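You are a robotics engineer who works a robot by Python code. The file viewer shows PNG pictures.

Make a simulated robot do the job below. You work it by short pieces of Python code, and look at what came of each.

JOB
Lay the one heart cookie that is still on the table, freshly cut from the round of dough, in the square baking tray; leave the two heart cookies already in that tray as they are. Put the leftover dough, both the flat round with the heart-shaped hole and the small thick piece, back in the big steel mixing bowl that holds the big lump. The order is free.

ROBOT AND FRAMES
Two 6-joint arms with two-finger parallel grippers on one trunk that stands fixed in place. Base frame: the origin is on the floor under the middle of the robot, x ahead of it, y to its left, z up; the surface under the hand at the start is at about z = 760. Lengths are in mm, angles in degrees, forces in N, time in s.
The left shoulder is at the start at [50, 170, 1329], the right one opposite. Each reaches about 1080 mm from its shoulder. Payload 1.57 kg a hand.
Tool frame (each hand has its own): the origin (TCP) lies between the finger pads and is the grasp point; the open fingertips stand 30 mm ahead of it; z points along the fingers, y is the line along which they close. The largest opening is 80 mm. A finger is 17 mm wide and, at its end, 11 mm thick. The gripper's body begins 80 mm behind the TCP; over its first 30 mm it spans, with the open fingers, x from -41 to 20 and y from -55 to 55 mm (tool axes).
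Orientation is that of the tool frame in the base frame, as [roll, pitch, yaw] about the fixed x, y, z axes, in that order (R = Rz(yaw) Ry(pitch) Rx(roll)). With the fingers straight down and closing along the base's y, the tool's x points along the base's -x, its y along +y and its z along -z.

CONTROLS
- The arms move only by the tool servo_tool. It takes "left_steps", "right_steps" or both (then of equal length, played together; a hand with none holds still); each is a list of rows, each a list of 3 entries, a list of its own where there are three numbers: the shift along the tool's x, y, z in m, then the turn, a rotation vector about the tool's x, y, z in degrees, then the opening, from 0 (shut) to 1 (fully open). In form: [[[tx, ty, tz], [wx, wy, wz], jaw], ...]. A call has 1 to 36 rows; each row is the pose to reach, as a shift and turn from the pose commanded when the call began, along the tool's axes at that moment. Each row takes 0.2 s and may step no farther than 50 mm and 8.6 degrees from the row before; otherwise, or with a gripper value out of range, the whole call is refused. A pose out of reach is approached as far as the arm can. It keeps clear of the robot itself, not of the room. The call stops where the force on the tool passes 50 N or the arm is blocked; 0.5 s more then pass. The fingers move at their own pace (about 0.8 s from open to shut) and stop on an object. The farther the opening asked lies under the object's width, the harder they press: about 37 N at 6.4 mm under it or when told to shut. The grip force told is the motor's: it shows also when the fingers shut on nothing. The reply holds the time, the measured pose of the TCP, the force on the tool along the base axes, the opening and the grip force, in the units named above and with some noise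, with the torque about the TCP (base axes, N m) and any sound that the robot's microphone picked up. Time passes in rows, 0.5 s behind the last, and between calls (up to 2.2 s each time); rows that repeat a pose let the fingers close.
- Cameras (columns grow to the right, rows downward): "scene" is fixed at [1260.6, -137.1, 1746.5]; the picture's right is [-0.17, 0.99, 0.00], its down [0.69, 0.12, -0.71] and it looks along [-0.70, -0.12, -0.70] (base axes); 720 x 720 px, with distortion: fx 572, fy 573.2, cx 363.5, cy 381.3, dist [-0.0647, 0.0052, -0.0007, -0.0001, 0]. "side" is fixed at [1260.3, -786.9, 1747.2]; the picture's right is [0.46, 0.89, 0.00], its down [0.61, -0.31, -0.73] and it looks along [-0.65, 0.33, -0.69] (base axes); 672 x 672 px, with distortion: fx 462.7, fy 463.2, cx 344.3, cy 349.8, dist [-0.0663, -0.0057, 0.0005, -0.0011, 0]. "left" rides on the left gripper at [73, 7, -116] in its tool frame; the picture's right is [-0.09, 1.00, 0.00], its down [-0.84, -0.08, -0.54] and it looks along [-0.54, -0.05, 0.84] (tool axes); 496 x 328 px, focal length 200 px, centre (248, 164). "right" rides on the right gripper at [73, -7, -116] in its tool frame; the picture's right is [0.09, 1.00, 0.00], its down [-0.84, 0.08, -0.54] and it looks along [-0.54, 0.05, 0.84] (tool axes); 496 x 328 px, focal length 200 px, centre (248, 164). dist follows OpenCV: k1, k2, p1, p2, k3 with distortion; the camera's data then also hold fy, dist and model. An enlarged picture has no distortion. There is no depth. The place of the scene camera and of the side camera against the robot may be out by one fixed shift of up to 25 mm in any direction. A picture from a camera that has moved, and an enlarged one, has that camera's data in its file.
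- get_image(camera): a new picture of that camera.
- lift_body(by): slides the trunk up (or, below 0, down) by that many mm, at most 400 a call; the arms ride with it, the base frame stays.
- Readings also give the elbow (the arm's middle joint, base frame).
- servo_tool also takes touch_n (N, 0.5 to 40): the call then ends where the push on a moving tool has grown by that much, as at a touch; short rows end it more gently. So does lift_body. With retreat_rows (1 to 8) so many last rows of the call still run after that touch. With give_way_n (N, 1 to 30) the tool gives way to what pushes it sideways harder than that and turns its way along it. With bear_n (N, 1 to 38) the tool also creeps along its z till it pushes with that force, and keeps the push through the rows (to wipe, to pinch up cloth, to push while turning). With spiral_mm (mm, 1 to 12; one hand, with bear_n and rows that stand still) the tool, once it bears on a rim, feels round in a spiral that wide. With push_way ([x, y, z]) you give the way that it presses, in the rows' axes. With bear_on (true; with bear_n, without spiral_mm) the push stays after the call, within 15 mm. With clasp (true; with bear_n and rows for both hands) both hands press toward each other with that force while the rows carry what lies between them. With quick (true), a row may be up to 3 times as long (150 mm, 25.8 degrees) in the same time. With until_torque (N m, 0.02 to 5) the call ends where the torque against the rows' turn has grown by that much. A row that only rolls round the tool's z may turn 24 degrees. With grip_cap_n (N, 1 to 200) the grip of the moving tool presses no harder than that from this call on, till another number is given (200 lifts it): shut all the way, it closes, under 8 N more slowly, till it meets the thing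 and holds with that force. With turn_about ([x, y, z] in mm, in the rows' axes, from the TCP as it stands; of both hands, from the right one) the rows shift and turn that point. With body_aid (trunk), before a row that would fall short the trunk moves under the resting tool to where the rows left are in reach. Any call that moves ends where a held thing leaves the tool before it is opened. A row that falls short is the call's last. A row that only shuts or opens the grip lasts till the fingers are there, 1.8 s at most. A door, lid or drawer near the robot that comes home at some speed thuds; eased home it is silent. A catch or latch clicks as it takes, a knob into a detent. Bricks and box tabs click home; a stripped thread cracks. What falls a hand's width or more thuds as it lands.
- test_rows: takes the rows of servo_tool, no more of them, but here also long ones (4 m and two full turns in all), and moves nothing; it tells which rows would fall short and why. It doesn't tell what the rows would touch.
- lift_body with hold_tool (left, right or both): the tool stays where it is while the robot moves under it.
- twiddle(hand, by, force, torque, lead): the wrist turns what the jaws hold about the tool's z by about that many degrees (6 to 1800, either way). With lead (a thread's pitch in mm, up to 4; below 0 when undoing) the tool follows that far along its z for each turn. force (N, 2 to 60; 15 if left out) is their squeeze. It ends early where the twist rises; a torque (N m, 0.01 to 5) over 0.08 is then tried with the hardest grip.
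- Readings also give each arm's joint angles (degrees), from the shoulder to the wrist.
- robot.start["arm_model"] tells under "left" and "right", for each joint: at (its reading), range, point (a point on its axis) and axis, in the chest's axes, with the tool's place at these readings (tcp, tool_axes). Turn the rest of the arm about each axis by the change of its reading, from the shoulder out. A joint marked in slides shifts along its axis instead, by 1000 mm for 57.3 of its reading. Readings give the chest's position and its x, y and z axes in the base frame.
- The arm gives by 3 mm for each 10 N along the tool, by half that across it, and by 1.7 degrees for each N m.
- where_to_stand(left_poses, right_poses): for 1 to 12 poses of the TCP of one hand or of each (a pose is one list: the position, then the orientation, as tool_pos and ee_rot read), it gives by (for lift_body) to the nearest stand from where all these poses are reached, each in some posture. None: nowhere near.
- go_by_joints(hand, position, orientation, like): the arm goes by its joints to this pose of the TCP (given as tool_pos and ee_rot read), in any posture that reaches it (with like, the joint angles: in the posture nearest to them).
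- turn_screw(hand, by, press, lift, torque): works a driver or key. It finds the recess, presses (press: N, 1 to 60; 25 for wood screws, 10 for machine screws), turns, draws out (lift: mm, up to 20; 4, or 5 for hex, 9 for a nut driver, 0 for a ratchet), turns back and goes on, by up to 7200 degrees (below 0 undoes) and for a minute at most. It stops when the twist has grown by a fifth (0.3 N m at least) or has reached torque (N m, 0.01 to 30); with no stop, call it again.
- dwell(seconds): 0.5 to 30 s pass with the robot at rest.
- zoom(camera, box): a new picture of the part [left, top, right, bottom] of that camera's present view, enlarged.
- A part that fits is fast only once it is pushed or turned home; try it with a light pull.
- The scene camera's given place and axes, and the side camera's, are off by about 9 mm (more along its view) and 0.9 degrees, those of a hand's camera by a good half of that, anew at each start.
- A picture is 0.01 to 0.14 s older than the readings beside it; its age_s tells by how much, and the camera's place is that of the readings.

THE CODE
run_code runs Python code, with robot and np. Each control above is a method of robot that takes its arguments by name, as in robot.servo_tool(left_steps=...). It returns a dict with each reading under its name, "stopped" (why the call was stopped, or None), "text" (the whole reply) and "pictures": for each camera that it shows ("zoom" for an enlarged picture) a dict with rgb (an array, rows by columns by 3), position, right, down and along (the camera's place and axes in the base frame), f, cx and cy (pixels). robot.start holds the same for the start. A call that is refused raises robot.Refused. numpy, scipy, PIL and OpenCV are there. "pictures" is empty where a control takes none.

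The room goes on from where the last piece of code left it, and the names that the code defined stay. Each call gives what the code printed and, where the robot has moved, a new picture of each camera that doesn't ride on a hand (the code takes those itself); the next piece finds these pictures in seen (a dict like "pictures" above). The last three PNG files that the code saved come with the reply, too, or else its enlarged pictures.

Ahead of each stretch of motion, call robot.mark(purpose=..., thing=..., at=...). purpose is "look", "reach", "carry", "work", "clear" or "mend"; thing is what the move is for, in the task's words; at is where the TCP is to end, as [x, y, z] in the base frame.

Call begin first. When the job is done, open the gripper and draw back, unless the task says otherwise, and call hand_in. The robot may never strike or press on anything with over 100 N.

Request:
begin()

```text
The code runs in /workdir/runs/start0.
time_s: 0.0
left_tool_pos: [795.0, 169.4, 1106.4]
left_ee_rot: [-180.0, -0.1, 179.9]
left_wrist_force: [0.4, 0.1, 0.6]
left_wrist_torque: [0.02, 0.0, -0.01]
left_grip_width: 80.1
left_grip_force: 0.0
left_joint angles: [0.0, 0.0, 8.2, 11.4, 0.0, -90.0, 0.0]
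left_elbow: [692.9, 169.6, 1327.6]
right_tool_pos: [411.7, -544.8, 1107.5]
right_ee_rot: [-180.0, 0.0, 179.9]
right_wrist_force: [0.2, -0.3, 0.7]
right_wrist_torque: [0.0, 0.0, 0.02]
right_grip_width: 79.8
right_grip_force: 0.0
right_joint angles: [46.2, 0.0, 3.4, 3.4, 0.0, -89.9, -46.2]
right_elbow: [340.3, -472.7, 1327.1]
trunk travel left (down, up): [-834.0, 136.0]
chest position: [2.4, -1.1, 1328.0]
chest axes: [[1.0, 0.0, -0.0012], [0.0, 1.0, 0.0006], [0.0012, -0.0006, 1.0]]
at 0 s; pictures: scene, side
```

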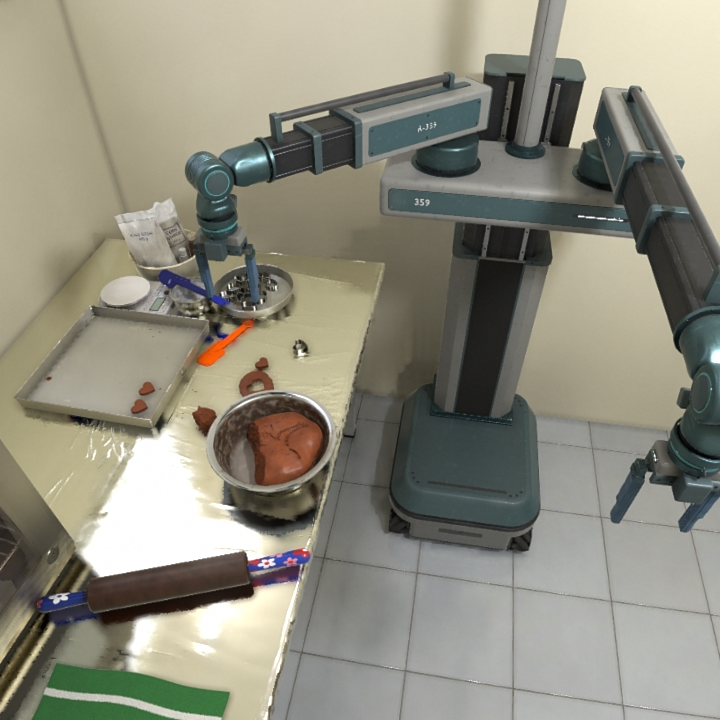

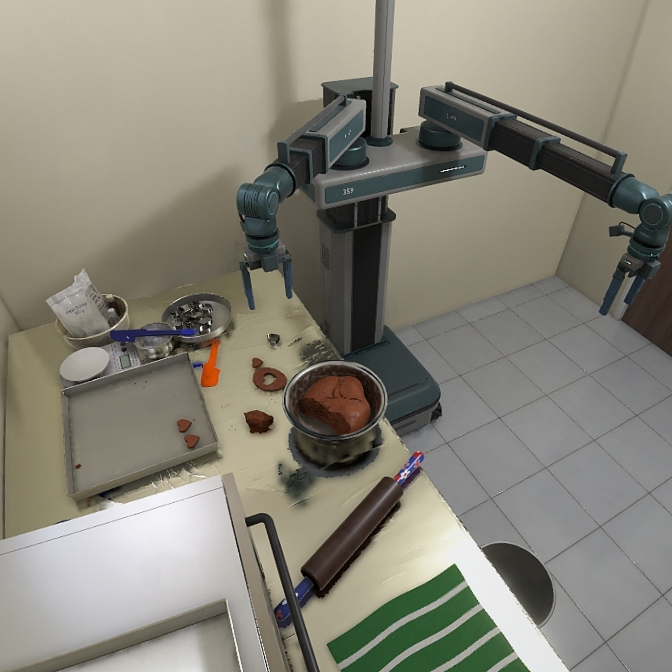

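```python
from PIL import Image
import json
print(robot.start.keys())
print(robot.start["arm_model"])
for k,p in robot.start["pictures"].items():
    print(k,{a:b for a,b in p.items() if a!='rgb'})
z1=robot.zoom(camera="scene",box=[170,320,350,500])
z2=robot.zoom(camera="side",box=[220,320,400,500])
r=robot.get_image(camera="right")
Image.fromarray(z1['pictures']['zoom']['rgb']).save('z1.png')
Image.fromarray(z2['pictures']['zoom']['rgb']).save('z2.png')
Image.fromarray(r['pictures']['right']['rgb']).save('r.png')
for z in (z1,z2,r):
    for k,p in z["pictures"].items():
        print(k,p['rgb'].shape,{a:b for a,b in p.items() if a!='rgb'})
```

```text
dict_keys(['stopped', 'text', 'time_s', 'left_tool_pos', 'left_ee_rot', 'left_wrist_force', 'left_wrist_torque', 'left_grip_width', 'left_grip_force', 'left_joint angles', 'left_elbow', 'right_tool_pos', 'right_ee_rot', 'right_wrist_force', 'right_wrist_torque', 'right_grip_width', 'right_grip_force', 'right_joint angles', 'right_elbow', 'trunk travel left (down, up)', 'chest position', 'chest axes', 'pictures', 'arm_model'])
{'left': {'at': [0.0, 0.0, 8.16, 11.44, 0.0, -89.99, 0.0], 'range': [[-107.0, 107.0], [0.0, 0.0], [0.0, 14.0], [0.0, 14.0], [-164.0, 164.0], [-115.0, 115.0], [-172.0, 172.0]], 'point': [[48.5, 170.7, -109.3], [48.4, 170.8, 0.7], [470.9, 170.8, 1.2], [690.6, 170.8, 1.5], [690.6, 170.8, 1.5], [790.6, 170.8, 1.6], [790.7, 170.7, -63.4]], 'axis': [[-0.0012, 0.0006, 1.0], [0.0, 0.0, 0.0], [1.0, 0.0, 0.0012], [1.0, 0.0, 0.0012], [-1.0, 0.0, -0.0012], [0.0, -1.0, 0.0005], [-0.0014, 0.0005, 1.0]], 'slides': [False, False, True, True, False, False, False], 'tcp': [790.9, 170.6, -218.4], 'tool_axes': [[-1.0, 0.0, -0.0014], [0.0, 1.0, -0.0005], [0.0014, -0.0005, -1.0]]}, 'right': {'at': [46.19, 0.01, 3.41, 3.41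, -0.03, -89.93, -46.16], 'range': [[-107.0, 107.0], [0.0, 0.0], [0.0, 14.0], [0.0, 14.0], [-164.0, 164.0], [-115.0, 115.0], [-172.0, 172.0]], 'point': [[48.5, -169.3, -109.1], [48.4, -169.2, 0.9], [283.4, -414.3, 1.3], [338.5, -471.7, 1.4], [338.5, -471.7, 1.4], [407.7, -543.8, 1.5], [407.9, -544.0, -63.5]], 'axis': [[0.0012, -0.0006, -1.0], [0.0, 0.0, 0.0], [0.6923, -0.7216, 0.0013], [0.6923, -0.7216, 0.0013], [0.6923, -0.7216, 0.0013], [-0.7216, -0.6923, 0.0], [0.0017, -0.0018, -1.0]], 'slides': [False, False, True, True, False, False, False], 'tcp': [408.1, -544.2, -218.5], 'tool_axes': [[-1.0, 0.0004, -0.0017], [0.0004, 1.0, -0.0018], [0.0017, -0.0018, -1.0]]}}
scene {'position': array([1260.6, -137.1, 1746.5]), 'right': array([-0.1718,  0.9851,  0.    ]), 'down': array([ 0.6939,  0.121 , -0.7098]), 'along': array([-0.6993, -0.1219, -0.7044]), 'f': 572.0, 'cx': 363.5, 'cy': 381.3, 'fy': 573.2, 'dist': array([-0.0647,  0.0052, -0.0007, -0.0001,  0.    ]), 'model': 'radial', 'age_s': 0.11}
right {'position': array([ 338. , -551.3, 1222.6]), 'right': array([-9.160e-02,  9.958e-01, -4.000e-04]), 'down': array([0.8372, 0.0772, 0.5414]), 'along': array([ 0.5391,  0.0493, -0.8408]), 'f': 200.2, 'cx': 248.0, 'cy': 164.0, 'age_s': 0.108}
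left {'position': array([ 721.2,  176. , 1223.7]), 'right': array([9.270e-02, 9.956e-01, 9.000e-04]), 'down': array([ 0.8375, -0.0785,  0.5408]), 'along': array([ 0.5385, -0.0494, -0.8412]), 'f': 200.2, 'cx': 248.0, 'cy': 164.0, 'age_s': 0.103}
side {'position': array([1260.3, -786.9, 1747.2]), 'right': array([0.4573, 0.8893, 0.    ]), 'down': array([ 0.6113, -0.3144, -0.7262]), 'along': array([-0.6458,  0.3321, -0.6874]), 'f': 462.7, 'cx': 344.3, 'cy': 349.8, 'fy': 463.2, 'dist': array([-0.0663, -0.0057,  0.0005, -0.0011,  0.    ]), 'model': 'radial', 'age_s': 0.081}
zoom (720, 720, 3) {'position': array([1260.6, -137.1, 1746.5]), 'right': array([-0.1718,  0.9851,  0.    ]), 'down': array([ 0.6939,  0.121 , -0.7098]), 'along': array([-0.6993, -0.1219, -0.7044]), 'f': 2262.7, 'cx': 773.3, 'cy': 244.8, 'age_s': 0.11}
zoom (672, 672, 3) {'position': array([1260.3, -786.9, 1747.2]), 'right': array([0.4573, 0.8893, 0.    ]), 'down': array([ 0.6113, -0.3144, -0.7262]), 'along': array([-0.6458,  0.3321, -0.6874]), 'f': 1710.6, 'cx': 464.1, 'cy': 110.8, 'age_s': 0.081}
right (328, 496, 3) {'position': array([ 338. , -551.3, 1222.6]), 'right': array([-9.160e-02,  9.958e-01, -4.000e-04]), 'down': array([0.8372, 0.0772, 0.5414]), 'along': array([ 0.5391,  0.0493, -0.8408]), 'f': 200.2, 'cx': 248.0, 'cy': 164.0, 'age_s': 0.108}
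at 0 s; pictures: z1.png, z2.png, r.png
```

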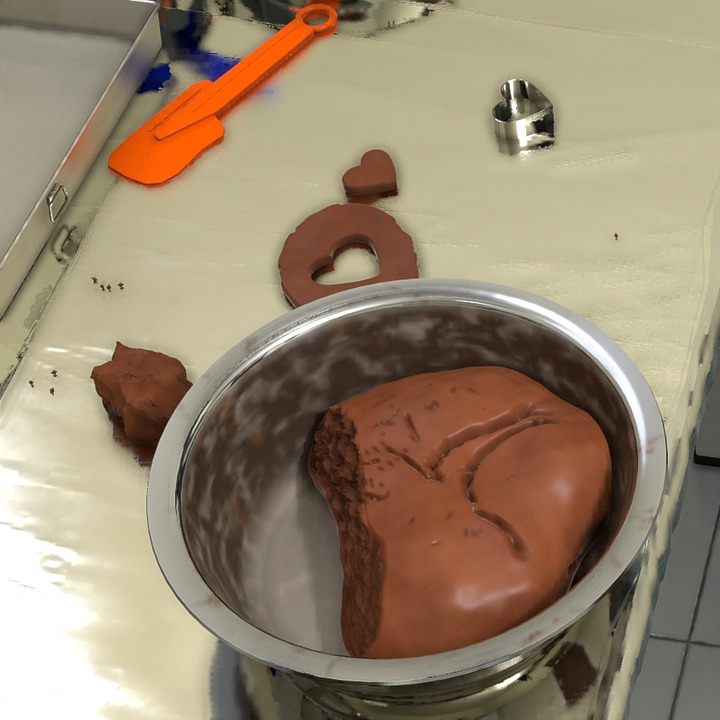

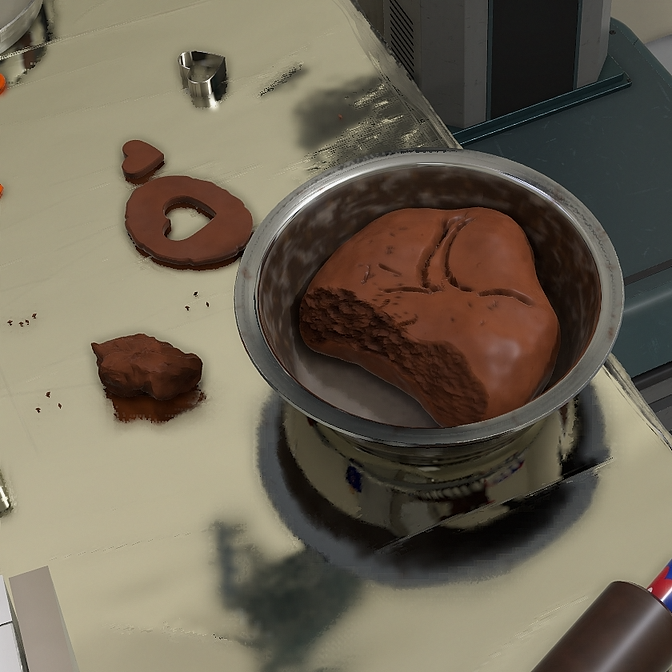

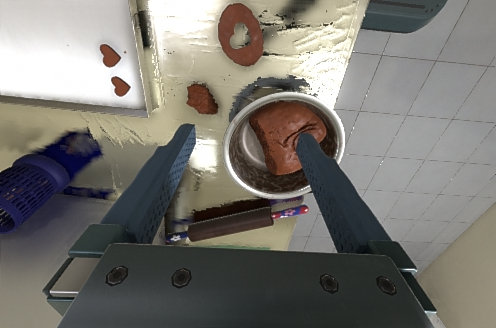

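```python
import cv2
from scipy.spatial.transform import Rotation as Rot
def ray(p,u,v):
    if 'dist' in p and p.get('dist') is not None:
        K=np.array([[p['f'],0,p['cx']],[0,p.get('fy',p['f']),p['cy']],[0,0,1]])
        x,y=cv2.undistortPoints(np.array([[[u,v]]],float),K,np.array(p['dist']))[0,0]
    else:
        x,y=(u-p['cx'])/p['f'],(v-p['cy'])/p['f']
    d=x*np.array(p['right'])+y*np.array(p['down'])+np.array(p['along'])
    return np.array(p['position'],float),d/np.linalg.norm(d)
def onz(p,u,v,z):
    o,d=ray(p,u,v); return o+d*(z-o[2])/d[2]
def tri(*obs):
    A=np.zeros((3,3));b=np.zeros(3);rs=[]
    for p,u,v in obs:
        o,d=ray(p,u,v);M=np.eye(3)-np.outer(d,d);A+=M;b+=M@o;rs.append((M,o))
    X=np.linalg.solve(A,b)
    return X,[round(float(np.linalg.norm(M@(X-o))),1) for M,o in rs]
def proj(p,X):
    d=np.array(X,float)-p['position']
    x,y,z=d@p['right'],d@p['down'],d@p['along']
    x/=z;y/=z
    if p.get('dist') is not None:
        k1,k2,p1,p2,k3=p['dist'];r2=x*x+y*y;s=1+k1*r2+k2*r2**2+k3*r2**3
        x,y=x*s+2*p1*x*y+p2*(r2+2*x*x),y*s+p1*(r2+2*y*y)+2*p2*x*y
    return np.array([p['cx']+p['f']*x,p['cy']+p.get('fy',p['f'])*y])
def zm(cam,box,name):
    z=robot.zoom(camera=cam,box=box)['pictures']['zoom']
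    Image.fromarray(z['rgb']).save(name+'.png');return z
np.set_printoptions(precision=1,suppress=True)
Z1=z1['pictures']['zoom'];Z2=z2['pictures']['zoom'];R0=r['pictures']['right']
A=zm('scene',[228,345,288,405],'a')
B=zm('side',[238,345,298,405],'b')
C=zm('right',[170,0,300,130],'c')
print(C['rgb'].shape)
```

```text
(328, 496, 3)
at 0 s; pictures: a.png, b.png, c.png
```

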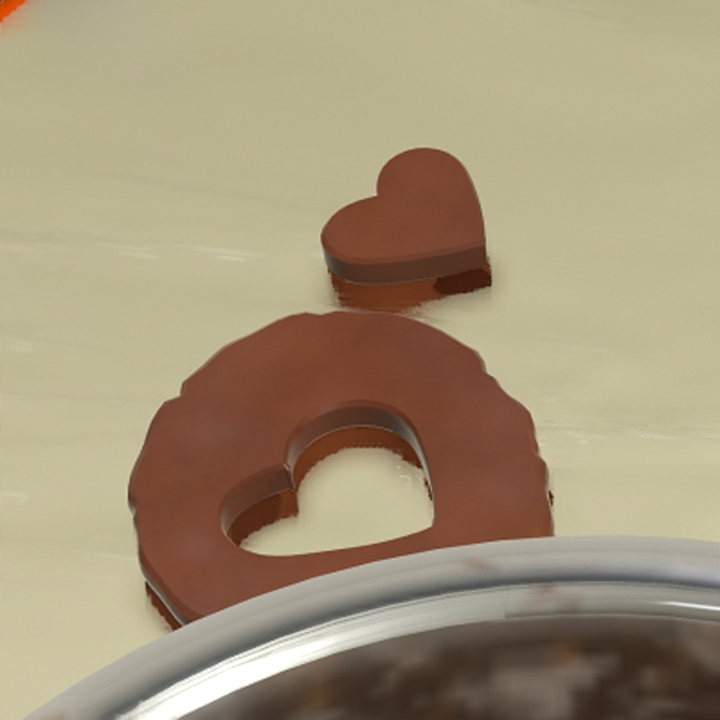

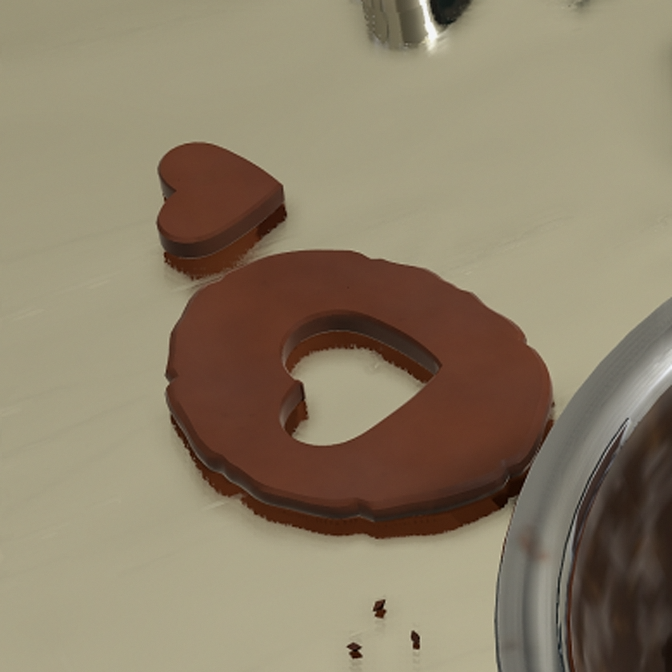

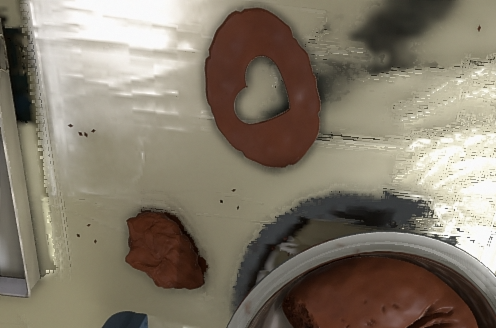

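```python
print('tip',tri((A,485,243),(B,283,185)))
print('notch',tri((A,378,196),(B,177,191)))
print('htip',tri((A,434,525),(B,441,367)),tri((A,434,525),(B,441,367),(C,289,109)))
print('hnotch',tri((A,288,464),(B,301,381)),tri((A,288,464),(B,301,381),(C,247,86)))
for z in (760,768):
    print(z,onz(C,289,109,z),onz(C,247,86,z),onz(A,434,525,z),onz(A,288,464,z),onz(B,441,367,z),onz(B,301,381,z))
D=zm('scene',[10,270,230,490],'a')
E=zm('side',[50,335,230,515],'b')
F=zm('side',[235,395,285,445],'c')
```

```text
tip (array([ 269.4, -552.7,  763.4]), [0.2, 0.2])
notch (array([ 259.4, -579.2,  764. ]), [0.1, 0.1])
htip (array([ 351.4, -539. ,  762.9]), [0.4, 0.4]) (array([ 350.7, -540.7,  762.1]), [1.4, 1.9, 3.1])
hnotch (array([ 339.9, -573.4,  763.3]), [0.3, 0.3]) (array([ 338.8, -574.8,  762.3]), [1.0, 1.7, 2.5])
760 [ 350.8 -543.8  760. ] [ 338.7 -577.5  760. ] [ 348.1 -540.4  760. ] [ 336.4 -574.9  760. ] [ 349.2 -538.4  760. ] [ 337.2 -572.7  760. ]
768 [ 350.6 -543.9  768. ] [ 338.7 -577.   768. ] [ 355.5 -537.1  768. ] [ 343.9 -571.4  768. ] [ 356.6 -540.4  768. ] [ 344.6 -574.5  768. ]
at 0 s; pictures: a.png, b.png, c.png
```

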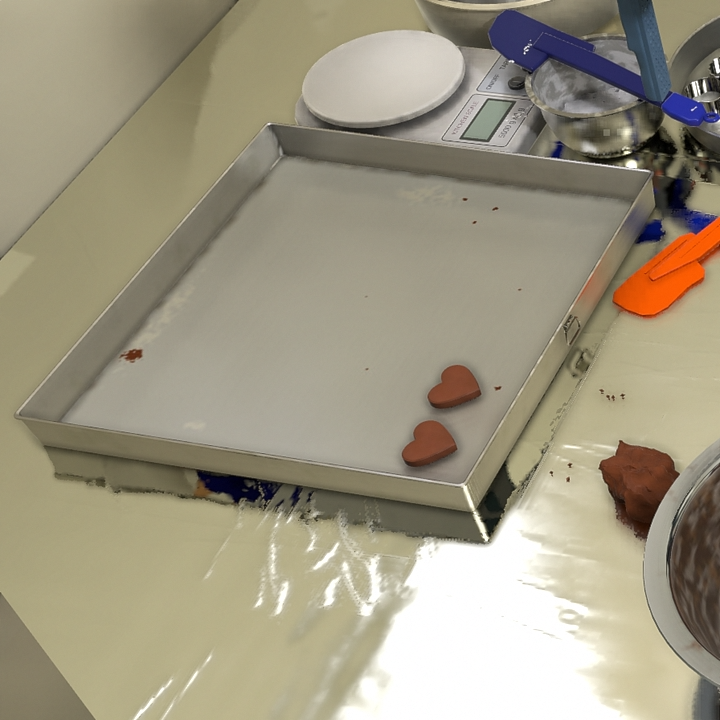

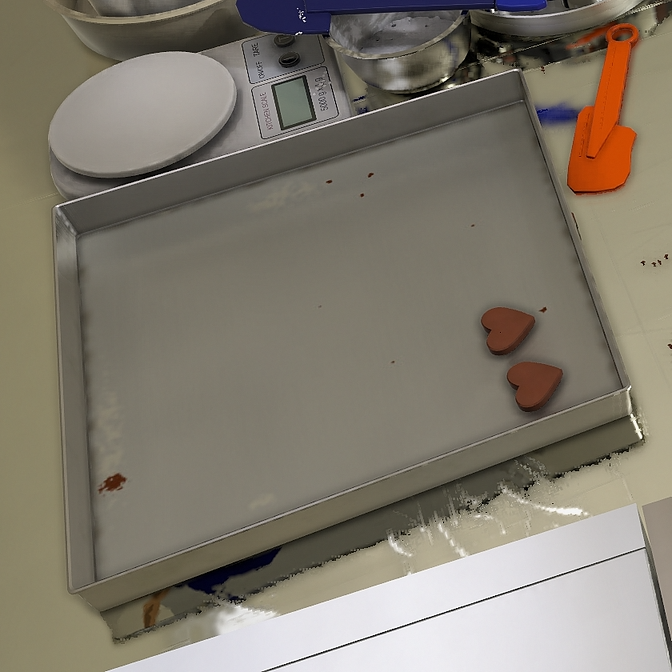

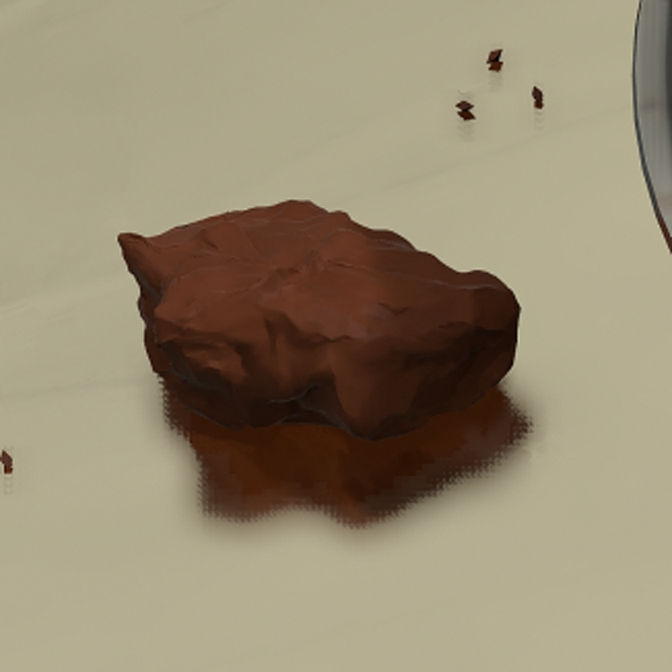

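```python
for n,(a,b) in {'c1':((270,124),(54,208)),'c2':((653,172),(519,69)),'c3':((466,486),(630,388)),'c4':((16,416),(71,592)),'h1tip':((481,386),(535,319)),'h2tip':((457,445),(562,371)),'crumb':((498,388),(543,310)),'crumb2':((465,200),(330,182))}.items():
    print(n,tri((D,*a),(E,*b)))
G=zm('scene',[180,395,230,445],'a')
def ortho(p,z,x0,x1,y0,y1,s):
    xs=np.arange(x0,x1,1/s);ys=np.arange(y0,y1,1/s)
    Y,X=np.meshgrid(ys,xs)
    d=np.stack([X,Y,np.full_like(X,z)],-1)-p['position']
    x=d@p['right']/(d@p['along']);y=d@p['down']/(d@p['along'])
    if p.get('dist') is not None:
        k1,k2,p1,p2,k3=p['dist'];r2=x*x+y*y;ss=1+k1*r2+k2*r2**2
        x,y=x*ss+2*p1*x*y+p2*(r2+2*x*x),y*ss+p1*(r2+2*y*y)+2*p2*x*y
    im=cv2.remap(np.ascontiguousarray(p['rgb']),(p['cx']+p['f']*x).astype('f4'),(p['cy']+p.get('fy',p['f'])*y).astype('f4'),cv2.INTER_LINEAR)
    step=20 if s>=3 else 50
    for gx in range(int(np.ceil(x0/step))*step,x1,step):
        v=int((gx-x0)*s);cv2.line(im,(0,v),(im.shape[1],v),(0,200,255),1);cv2.putText(im,str(gx),(2,v-2),0,0.4,(0,0,255),1)
    for gy in range(int(np.ceil(y0/step))*step,y1,step):
        u=int((gy-y0)*s);cv2.line(im,(u,0),(u,im.shape[0]),(0,200,255),1);cv2.putText(im,str(gy),(u+2,12),0,0.4,(0,0,255),1)
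    return im
Image.fromarray(np.hstack([ortho(B,763.5,225,420,-630,-490,4),ortho(A,763.5,225,420,-630,-490,4)])).save('b.png')
H=zm('right',[200,70,370,210],'c')
```

```text
c1 (array([  137.6, -1112.3,   782.2]), [1.5, 1.5])
c2 (array([ 153. , -749.9,  789.2]), [0.6, 0.6])
c3 (array([ 508.2, -757.1,  781.3]), [0.4, 0.4])
c4 (array([  495.2, -1122.1,   775.9]), [0.6, 0.6])
h1tip (array([ 396.1, -802.7,  760.7]), [1.9, 1.9])
h2tip (array([ 452.4, -796.7,  757.7]), [0.2, 0.2])
crumb (array([ 385.8, -795.3,  752.4]), [0.2, 0.2])
crumb2 (array([ 177.1, -918.6,  754.5]), [0.9, 0.9])
at 0 s; pictures: a.png, b.png, c.png
```

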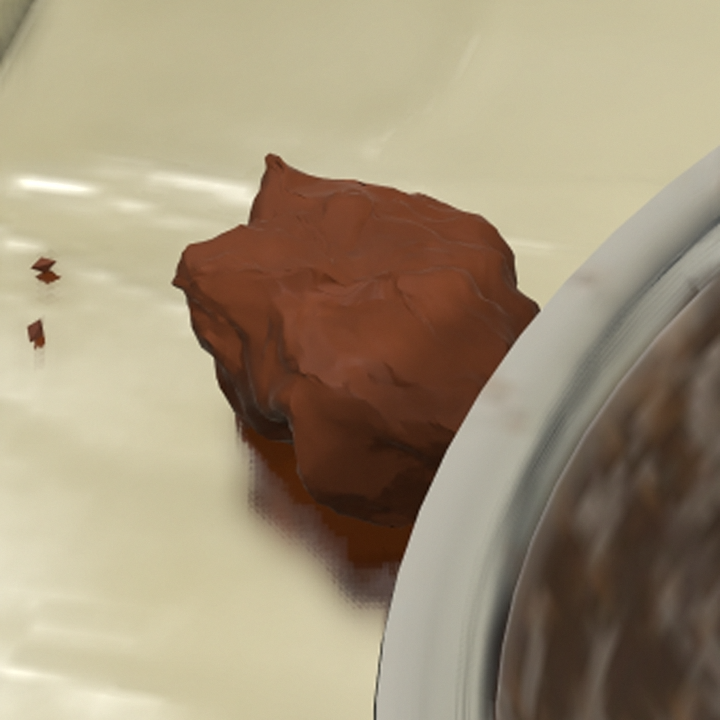

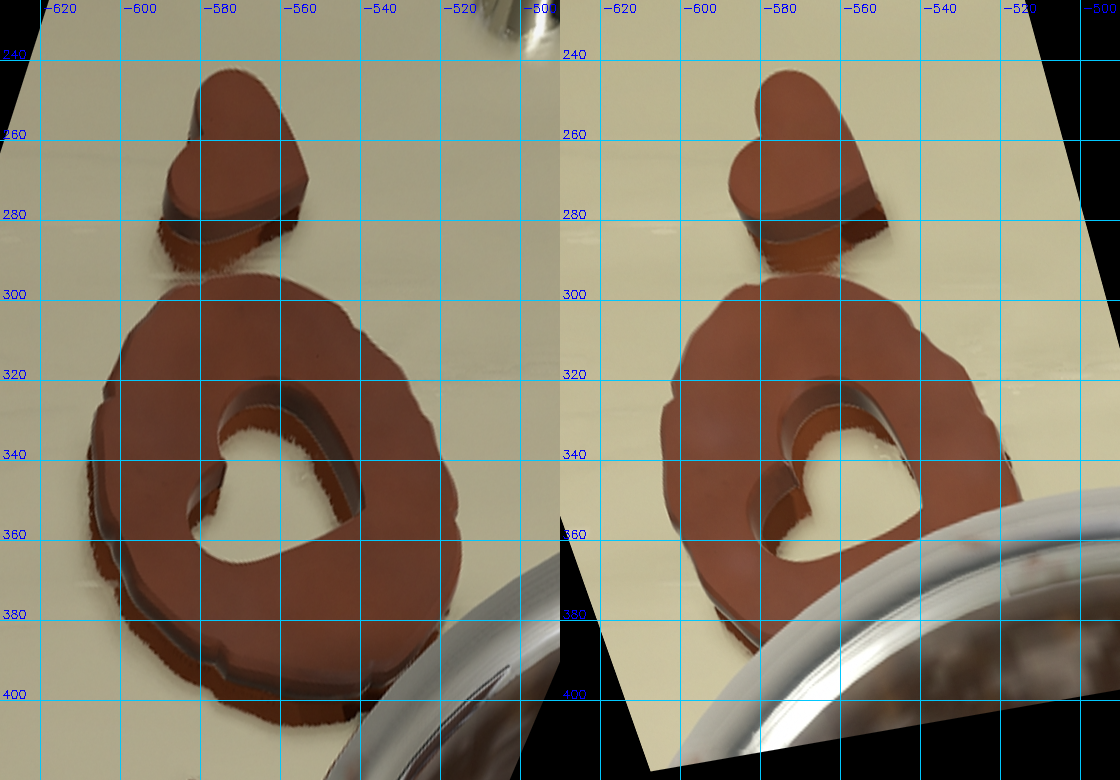

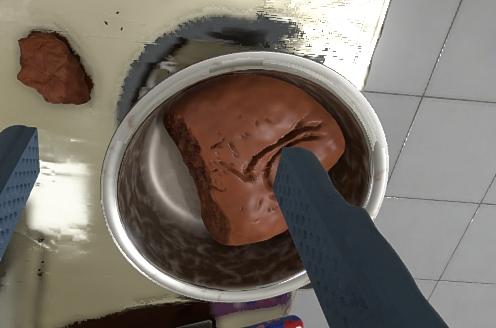

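```python
from scipy.optimize import least_squares
rimZ1=[(147,505),(160,440),(200,380),(290,312),(420,279),(520,290),(600,335),(655,400),(667,460),(640,552),(570,625),(480,668),(380,683),(280,668),(200,620),(160,565)]
rimZ2=[(234,295),(250,235),(300,187),(370,158),(440,150),(520,163),(590,210),(624,290),(605,355),(550,412),(420,447),(330,430),(270,385),(243,340)]
rimH=[(101,190),(115,138),(160,85),(250,52),(320,66),(370,105),(389,165),(230,302),(160,285),(115,240)]
def res(q,sets):
    out=[]
    for p,pts in sets:
        for u,v in pts:
            X=onz(p,u,v,q[2]);out.append(np.hypot(X[0]-q[0],X[1]-q[1])-q[3])
    return out
for sets in ([(Z1,rimZ1),(Z2,rimZ2)],[(Z1,rimZ1),(Z2,rimZ2),(H,rimH)]):
    s=least_squares(res,[560,-470,860,110],args=(sets,));print(s.x,np.std(s.fun))
print('crease junction',tri((Z1,443,481),(Z2,432,290)),tri((Z1,443,481),(Z2,432,290),(H,246,180)))
print('crease end',tri((Z1,523,558),(Z2,531,303)))
print('corner',tri((Z1,330,408),(Z2,308,289)),tri((Z1,330,408),(Z2,308,289),(H,172,112)))
print('crease far',tri((Z1,535,412),(Z2,458,219)))
print('piece spike',tri((G,272,156),(F,121,236)))
Image.fromarray(np.hstack([ortho(F,775,430,550,-690,-580,4),ortho(G,775,430,550,-690,-580,4),ortho(C,775,430,550,-690,-580,4)])).save('a.png')
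Image.fromarray(np.hstack([ortho(Z1,840,440,700,-610,-350,2),ortho(Z2,840,440,700,-610,-350,2),ortho(H,840,440,700,-610,-350,2)])).save('b.png')
I=zm('right',[175,75,230,120],'c')
```

```text
[ 553.6 -451.5  840.5  134.4] 1.4103552627935307
[ 552.6 -452.   839.   134.3] 1.607751732750682
crease junction (array([ 537.7, -441. ,  812. ]), [0.4, 0.4]) (array([ 542.5, -444. ,  816.8]), [4.6, 1.6, 5.8])
crease end (array([ 583.1, -385.4,  815.9]), [0.1, 0.1])
corner (array([ 493.2, -518.2,  806.8]), [1.4, 1.4]) (array([ 488.7, -521.7,  801.3]), [1.8, 5.1, 6.0])
crease far (array([ 497.4, -399.8,  828.8]), [0.4, 0.4])
piece spike (array([ 441.3, -668.6,  775.1]), [0.0, 0.0])
at 0 s; pictures: a.png, b.png, c.png
```

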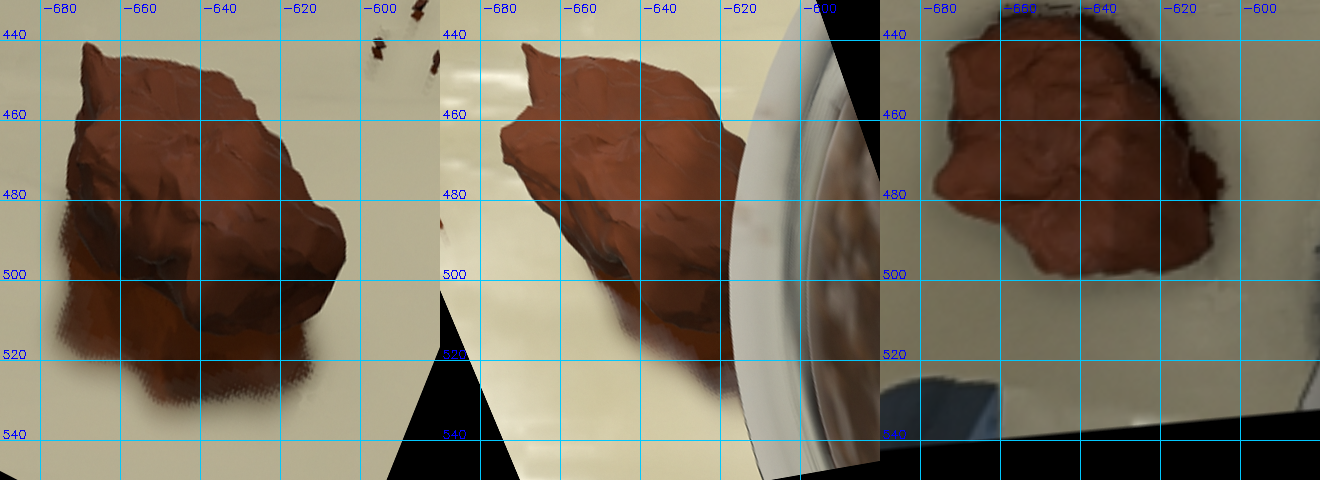

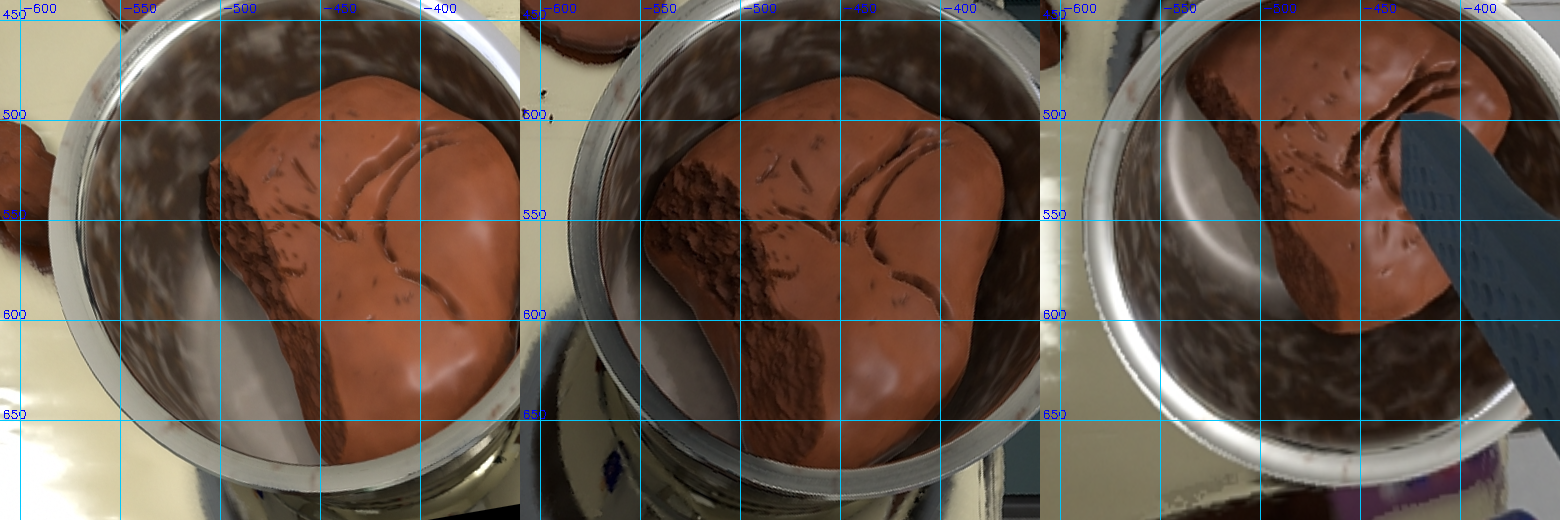

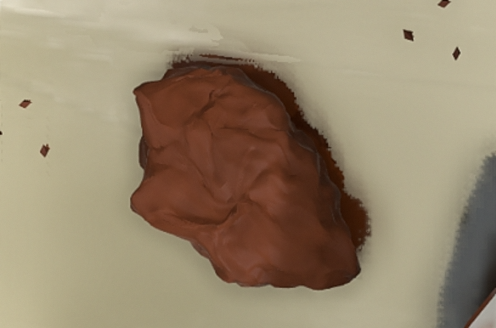

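```python
t=robot.test_rows(right_steps=[[[0.148,-0.026,0.0],[0,0,0],1],[[0.148,-0.026,0.02],[0,0,0],1],[[0.148,-0.026,0.05],[0,0,0],1],[[0.148,-0.026,0.1],[0,0,0],1],[[0.148,-0.026,0.2],[0,0,0],1],[[0.148,-0.026,0.32],[0,0,-20],1]])
print(t['text'])
w=robot.where_to_stand(right_poses=[[263,-571,787,180,0,200],[333,-825,787,180,0,200]])
print(w)
w=robot.where_to_stand(right_poses=[[263,-571,787,180,0,200],[333,-825,850,180,0,200]])
print(w)
J=zm('side',[230,240,305,315],'a')
K=zm('scene',[180,220,275,315],'b')
L=zm('right',[150,100,345,230],'c')
```

```text
right hand would fall short: row 2, 3, 4, 5, 6 (row 2: the arm can't take that pose from this posture; short by 20.0 mm and 0.0 degrees; no clear posture reaches the last pose from here; with body_aid the robot looks for a place from which the rows are in reach)
{'stopped': None, 'text': 'by: None', 'by': None, 'pictures': {}}
{'stopped': None, 'text': 'by: None', 'by': None, 'pictures': {}}
at 0 s; pictures: scene, side, a.png, b.png, c.png
```

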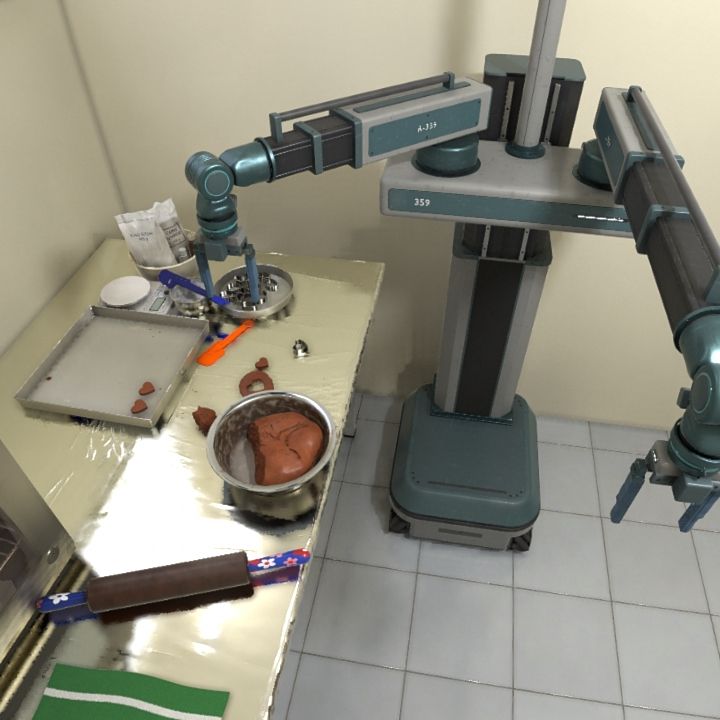

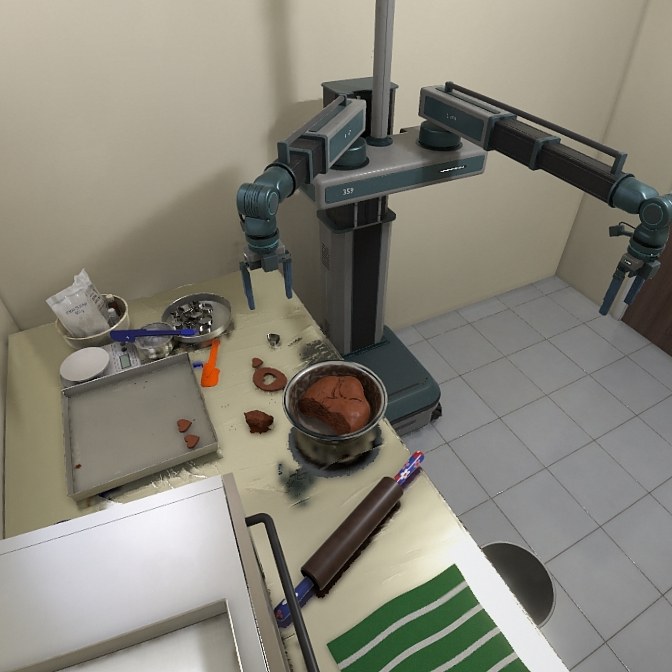

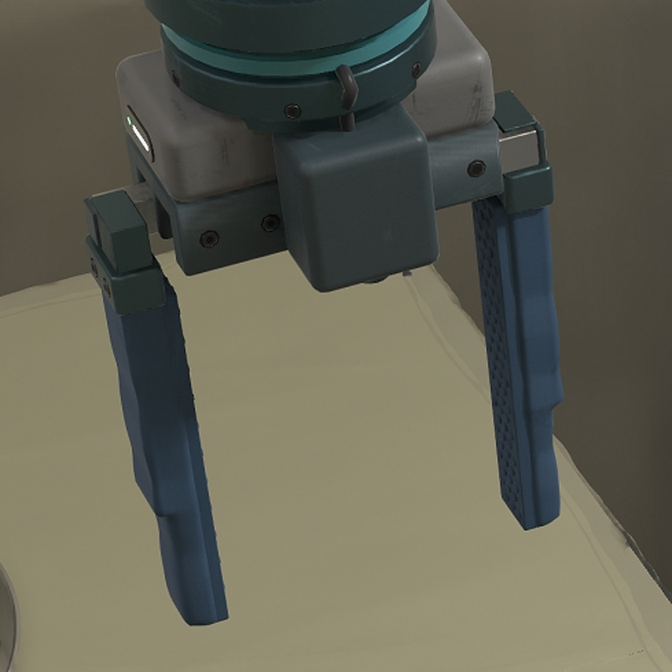

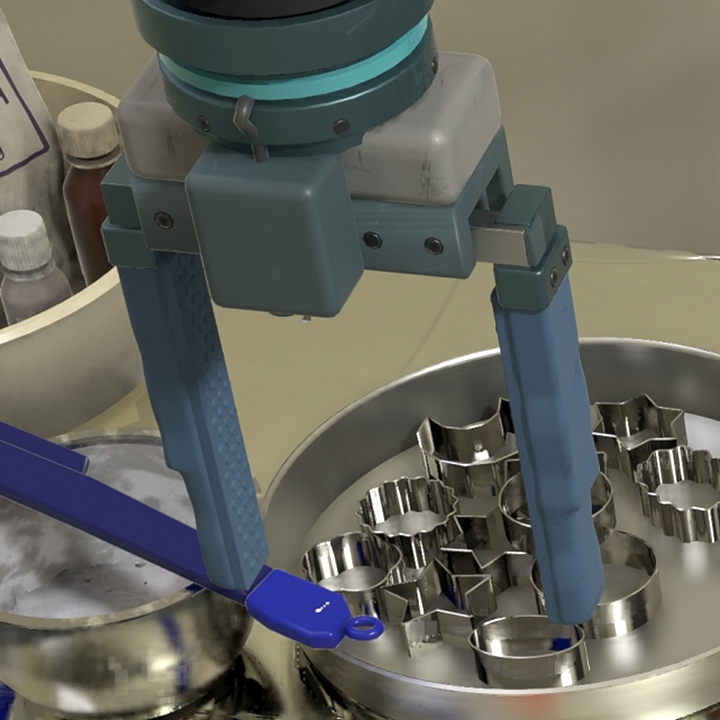

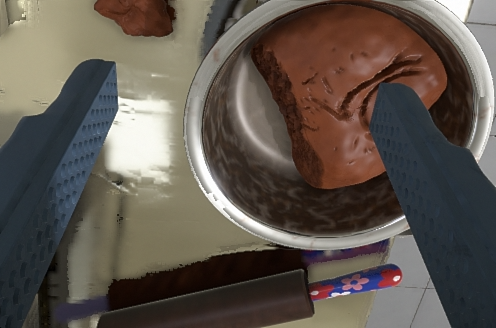

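```python
print(tri((J,228,618),(K,243,589)),tri((J,526,530),(K,552,623)))
for sy in (-40,40):
    for sx in (-8.5,8.5):
        X=[411.7+sx,-544.8+sy,1077.5]
        print(sx,sy,proj(J,X),proj(K,X),proj(L,X))
# crumbs on table for height
print(tri((Z1,616,236),(R0,295,11)))
print('crumbs',tri((F,495,62),(I,443,3)),tri((F,465,110),(I,408,35)),tri((F,538,100),(I,456,53)))
print('crumbs',tri((G,45,270),(I,25,103)),tri((G,37,337),(I,45,150)),tri((G,45,270),(Z2,38,410)),tri((G,37,337),(Z2,60,407)))
```

```text
(array([ 418.7, -585.9, 1079.1]), [1.9, 1.9]) (array([ 417.8, -502. , 1078.1]), [1.9, 1.9])
-8.5 -40 [215.5 596.1] [269.8 552.4] [121.7  75.2]
8.5 -40 [237. 632.] [246.9 590.4] [124.1 123.7]
-8.5 40 [498.3 512.2] [560.2 583.5] [377.3  96.9]
8.5 40 [522.1 546.4] [540.2 622.2] [365.6 143.1]
(array([ 276.7, -437.3,  727.8]), [28.2, 28.2])
crumbs (array([ 415.2, -583.2,  755.1]), [1.9, 1.9]) (array([ 424.9, -593.4,  755.5]), [1.8, 1.8]) (array([ 428.8, -578.8,  754.8]), [1.9, 1.9])
crumbs (array([ 454.4, -709.6,  754.5]), [2.3, 2.3]) (array([ 468.2, -705.3,  754.1]), [2.2, 2.2]) (array([ 443. , -717.5,  734. ]), [4.0, 4.0]) (array([ 466.7, -704.2,  751.6]), [0.2, 0.2])
at 0 s; pictures: none, as the robot has not moved
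```

```python
def outline(p,pts,z): return np.array([onz(p,u,v,z)[:2] for u,v in pts])
heartA=[(485,243),(484,222),(480,200),(472,178),(460,160),(445,151),(425,148),(403,152),(386,163),(378,178),(378,196),(360,198),(340,207),(326,220),(321,235),(326,250),(342,260),(365,264),(395,262),(425,257),(455,251)]
HO=outline(A,heartA,763.5)
m=cv2.moments(HO.astype('f4'));hc=np.array([m['m10'],m['m01']])/m['m00'];print(hc)
for psi in range(-30,50,5):
    yv=np.array([-np.sin(np.radians(psi)),np.cos(np.radians(psi))]);xv=np.array([yv[1],-yv[0]])
    s=(HO-hc)@yv;l=(HO-hc)@xv
    print(psi,round(s.max()-s.min(),1),round(s.min(),1),round(s.max(),1),round(l[s.argmin()],1),round(l[s.argmax()],1))
```

```text
[ 262.7 -571.2]
-30 34.5 -15.3 19.2 -7.3 -3.6
-25 34.0 -14.6 19.4 -8.6 -1.9
-20 33.5 -14.0 19.5 10.8 -0.2
-15 34.3 -14.8 19.4 9.6 1.5
-10 34.9 -15.6 19.2 8.2 3.2
-5 35.2 -16.3 18.9 6.9 4.9
0 35.2 -16.8 18.4 5.4 6.5
5 35.0 -17.3 17.8 8.6 8.1
10 34.9 -17.9 17.0 7.1 9.6
15 34.6 -18.5 16.1 5.5 11.0
20 34.1 -18.9 15.2 3.8 5.8
25 34.0 -19.2 14.9 2.2 0.1
30 34.1 -19.3 14.8 5.4 -6.0
35 34.9 -19.7 15.3 3.7 -4.6
40 35.6 -19.9 15.6 2.0 -9.8
45 36.5 -20.0 16.4 0.2 -8.4
at 0 s; pictures: none, as the robot has not moved
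```

```python
cmd={'xy':np.array([411.5,-545.0]),'psi':0.0,'jaw':1.0}
last=robot.start
def show(r):
    print({k:r[k] for k in ('stopped','time_s','right_tool_pos','right_ee_rot','right_wrist_force','right_wrist_torque','right_grip_width','right_grip_force','chest position') if k in r})
def mkrows(xy,psi=None,jaw=None,n=None):
    psi=cmd['psi'] if psi is None else psi;jaw=cmd['jaw'] if jaw is None else jaw
    d=np.array(xy,float)-cmd['xy'];dp=psi-cmd['psi'];a=np.radians(cmd['psi'])
    tx=d@[-np.cos(a),-np.sin(a)];ty=d@[-np.sin(a),np.cos(a)]
    if n is None: n=int(max(2,np.ceil(1.5*np.linalg.norm(d)/42),np.ceil(1.5*abs(dp)/8.2)))
    rows=[]
    for i in range(1,n+1):
        t=i/n;s=3*t*t-2*t**3
        rows.append([[float(tx*s/1000),float(ty*s/1000),0.0],[0.0,0.0,float(-dp*s)],float(cmd['jaw']+(jaw-cmd['jaw'])*t)])
    return rows,psi,jaw
def move(xy,psi=None,jaw=None,n=None,**kw):
    global last
    rows,psi,jaw=mkrows(xy,psi,jaw,n)
    last=robot.servo_tool(right_steps=rows,**kw)
    cmd.update(xy=np.array(xy,float),psi=psi,jaw=jaw);show(last);return last
def goz(z,**kw):
    global last
    last=robot.lift_body(by=float(z-last['right_tool_pos'][2]),**kw);show(last);return last
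def grip(jaw,n=1,**kw):
    global last
    last=robot.servo_tool(right_steps=[[[0,0,0],[0,0,0],jaw]]*n,**kw);cmd['jaw']=jaw;show(last);return last
def hand(name):
    p=robot.get_image(camera='right')['pictures']['right']
    Image.fromarray(p['rgb']).resize((992,656),Image.LANCZOS).save(name+'.png');return p
robot.mark(purpose='reach',thing='heart cookie on the table',at=[266,-572,787])
move([266,-572.5],25,0.66)
goz(835)
P1=hand('a')
P1z=zm('right',[168,30,328,136],'b')
```

```text
{'stopped': None, 'time_s': 1.7, 'right_tool_pos': [265.2, -573.2, 1106.1], 'right_ee_rot': [180.0, 0.2, -155.2], 'right_wrist_force': [-0.1, 0.0, 0.8], 'right_wrist_torque': [0.0, -0.01, 0.0], 'right_grip_width': 53.0, 'right_grip_force': 0.1, 'chest position': [2.1, -1.1, 1328.0]}
{'stopped': None, 'time_s': 5.1, 'right_tool_pos': [264.8, -573.1, 835.4], 'right_ee_rot': [180.0, 0.1, -155.4], 'right_wrist_force': [0.0, 0.2, -0.2], 'right_wrist_torque': [0.03, 0.0, 0.0], 'right_grip_width': 53.0, 'right_grip_force': 0.1, 'chest position': [0.5, -0.6, 1055.9]}
at 5 s; pictures: scene, side, a.png, b.png
```

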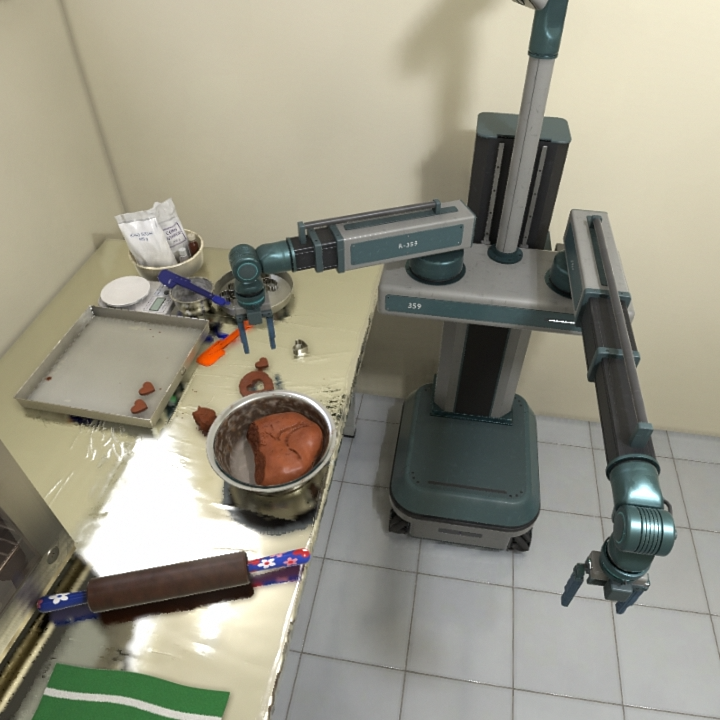

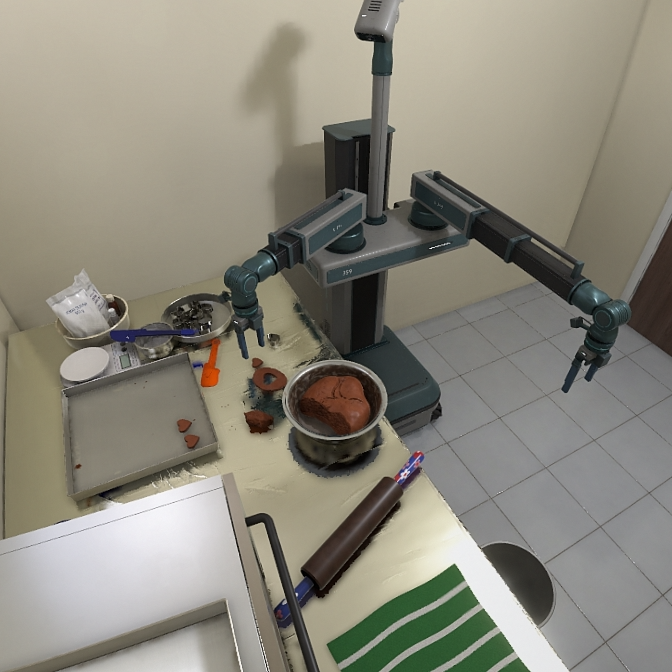

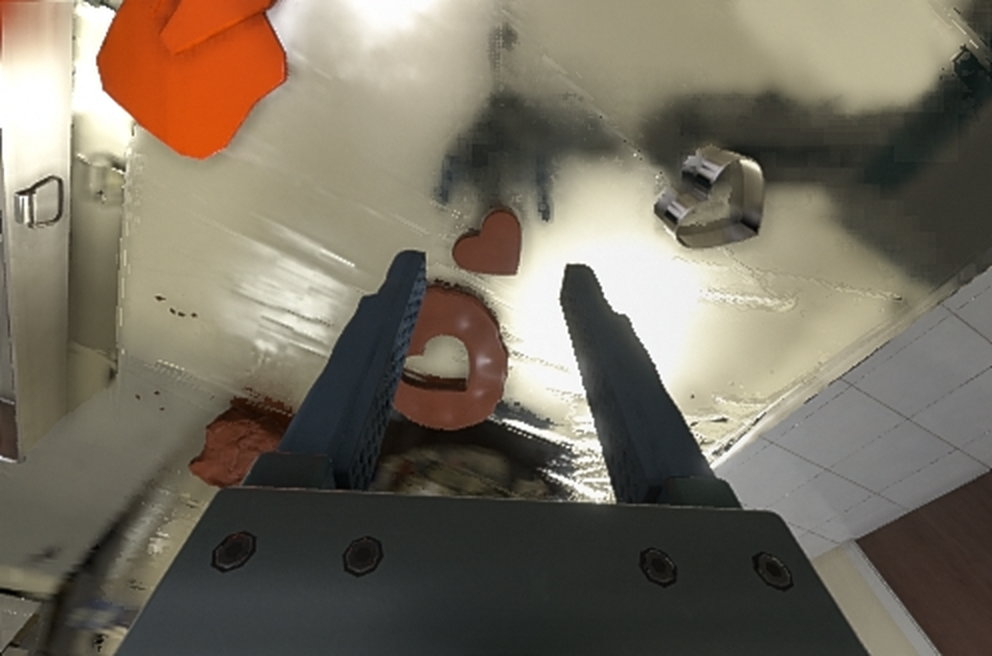

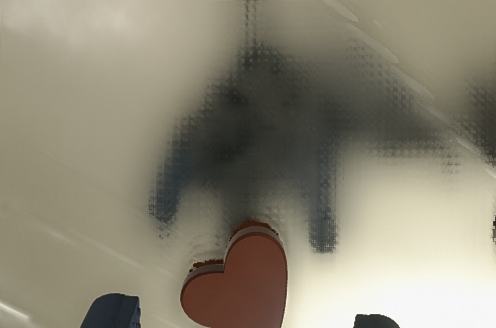

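```python
P1z=zm('right',[183,90,313,176],'a')
A2=zm('scene',[230,320,290,380],'b')
B2=zm('side',[225,325,280,380],'c')
def tips(r=None,psi=None):
    r=last if r is None else r
    R=Rot.from_euler('xyz',r['right_ee_rot'],degrees=True).as_matrix();w=r['right_grip_width']/2
    return {(sx,sy):np.array(r['right_tool_pos'])+R@np.array([-sx*8.5,sy*w,30]) for sy in(-1,1) for sx in(-1,1)}
for k,X in tips().items(): print(k,X,proj(P1z,X),proj(A2,X),proj(B2,X))
for X in ([269.4,-552.7,763.4],[259.4,-579.2,764]): print(proj(P1z,X))
```

```text
(-1, -1) [ 268.2 -600.7  805.4] [123.6 150.6] [216.7 363.1] [254.4 382.4]
(1, -1) [ 283.6 -593.6  805.4] [123.2 223. ] [226.2 416.2] [303.4 413. ]
(-1, 1) [ 246.1 -552.5  805.4] [377.4 172.7] [471.2 320.2] [414.  264.1]
(1, 1) [ 261.5 -545.4  805.4] [363.2 242.7] [482.8 372.6] [462.9 293.4]
[304.7 175.1]
[237.6  97.1]
at 5 s; pictures: a.png, b.png, c.png
```

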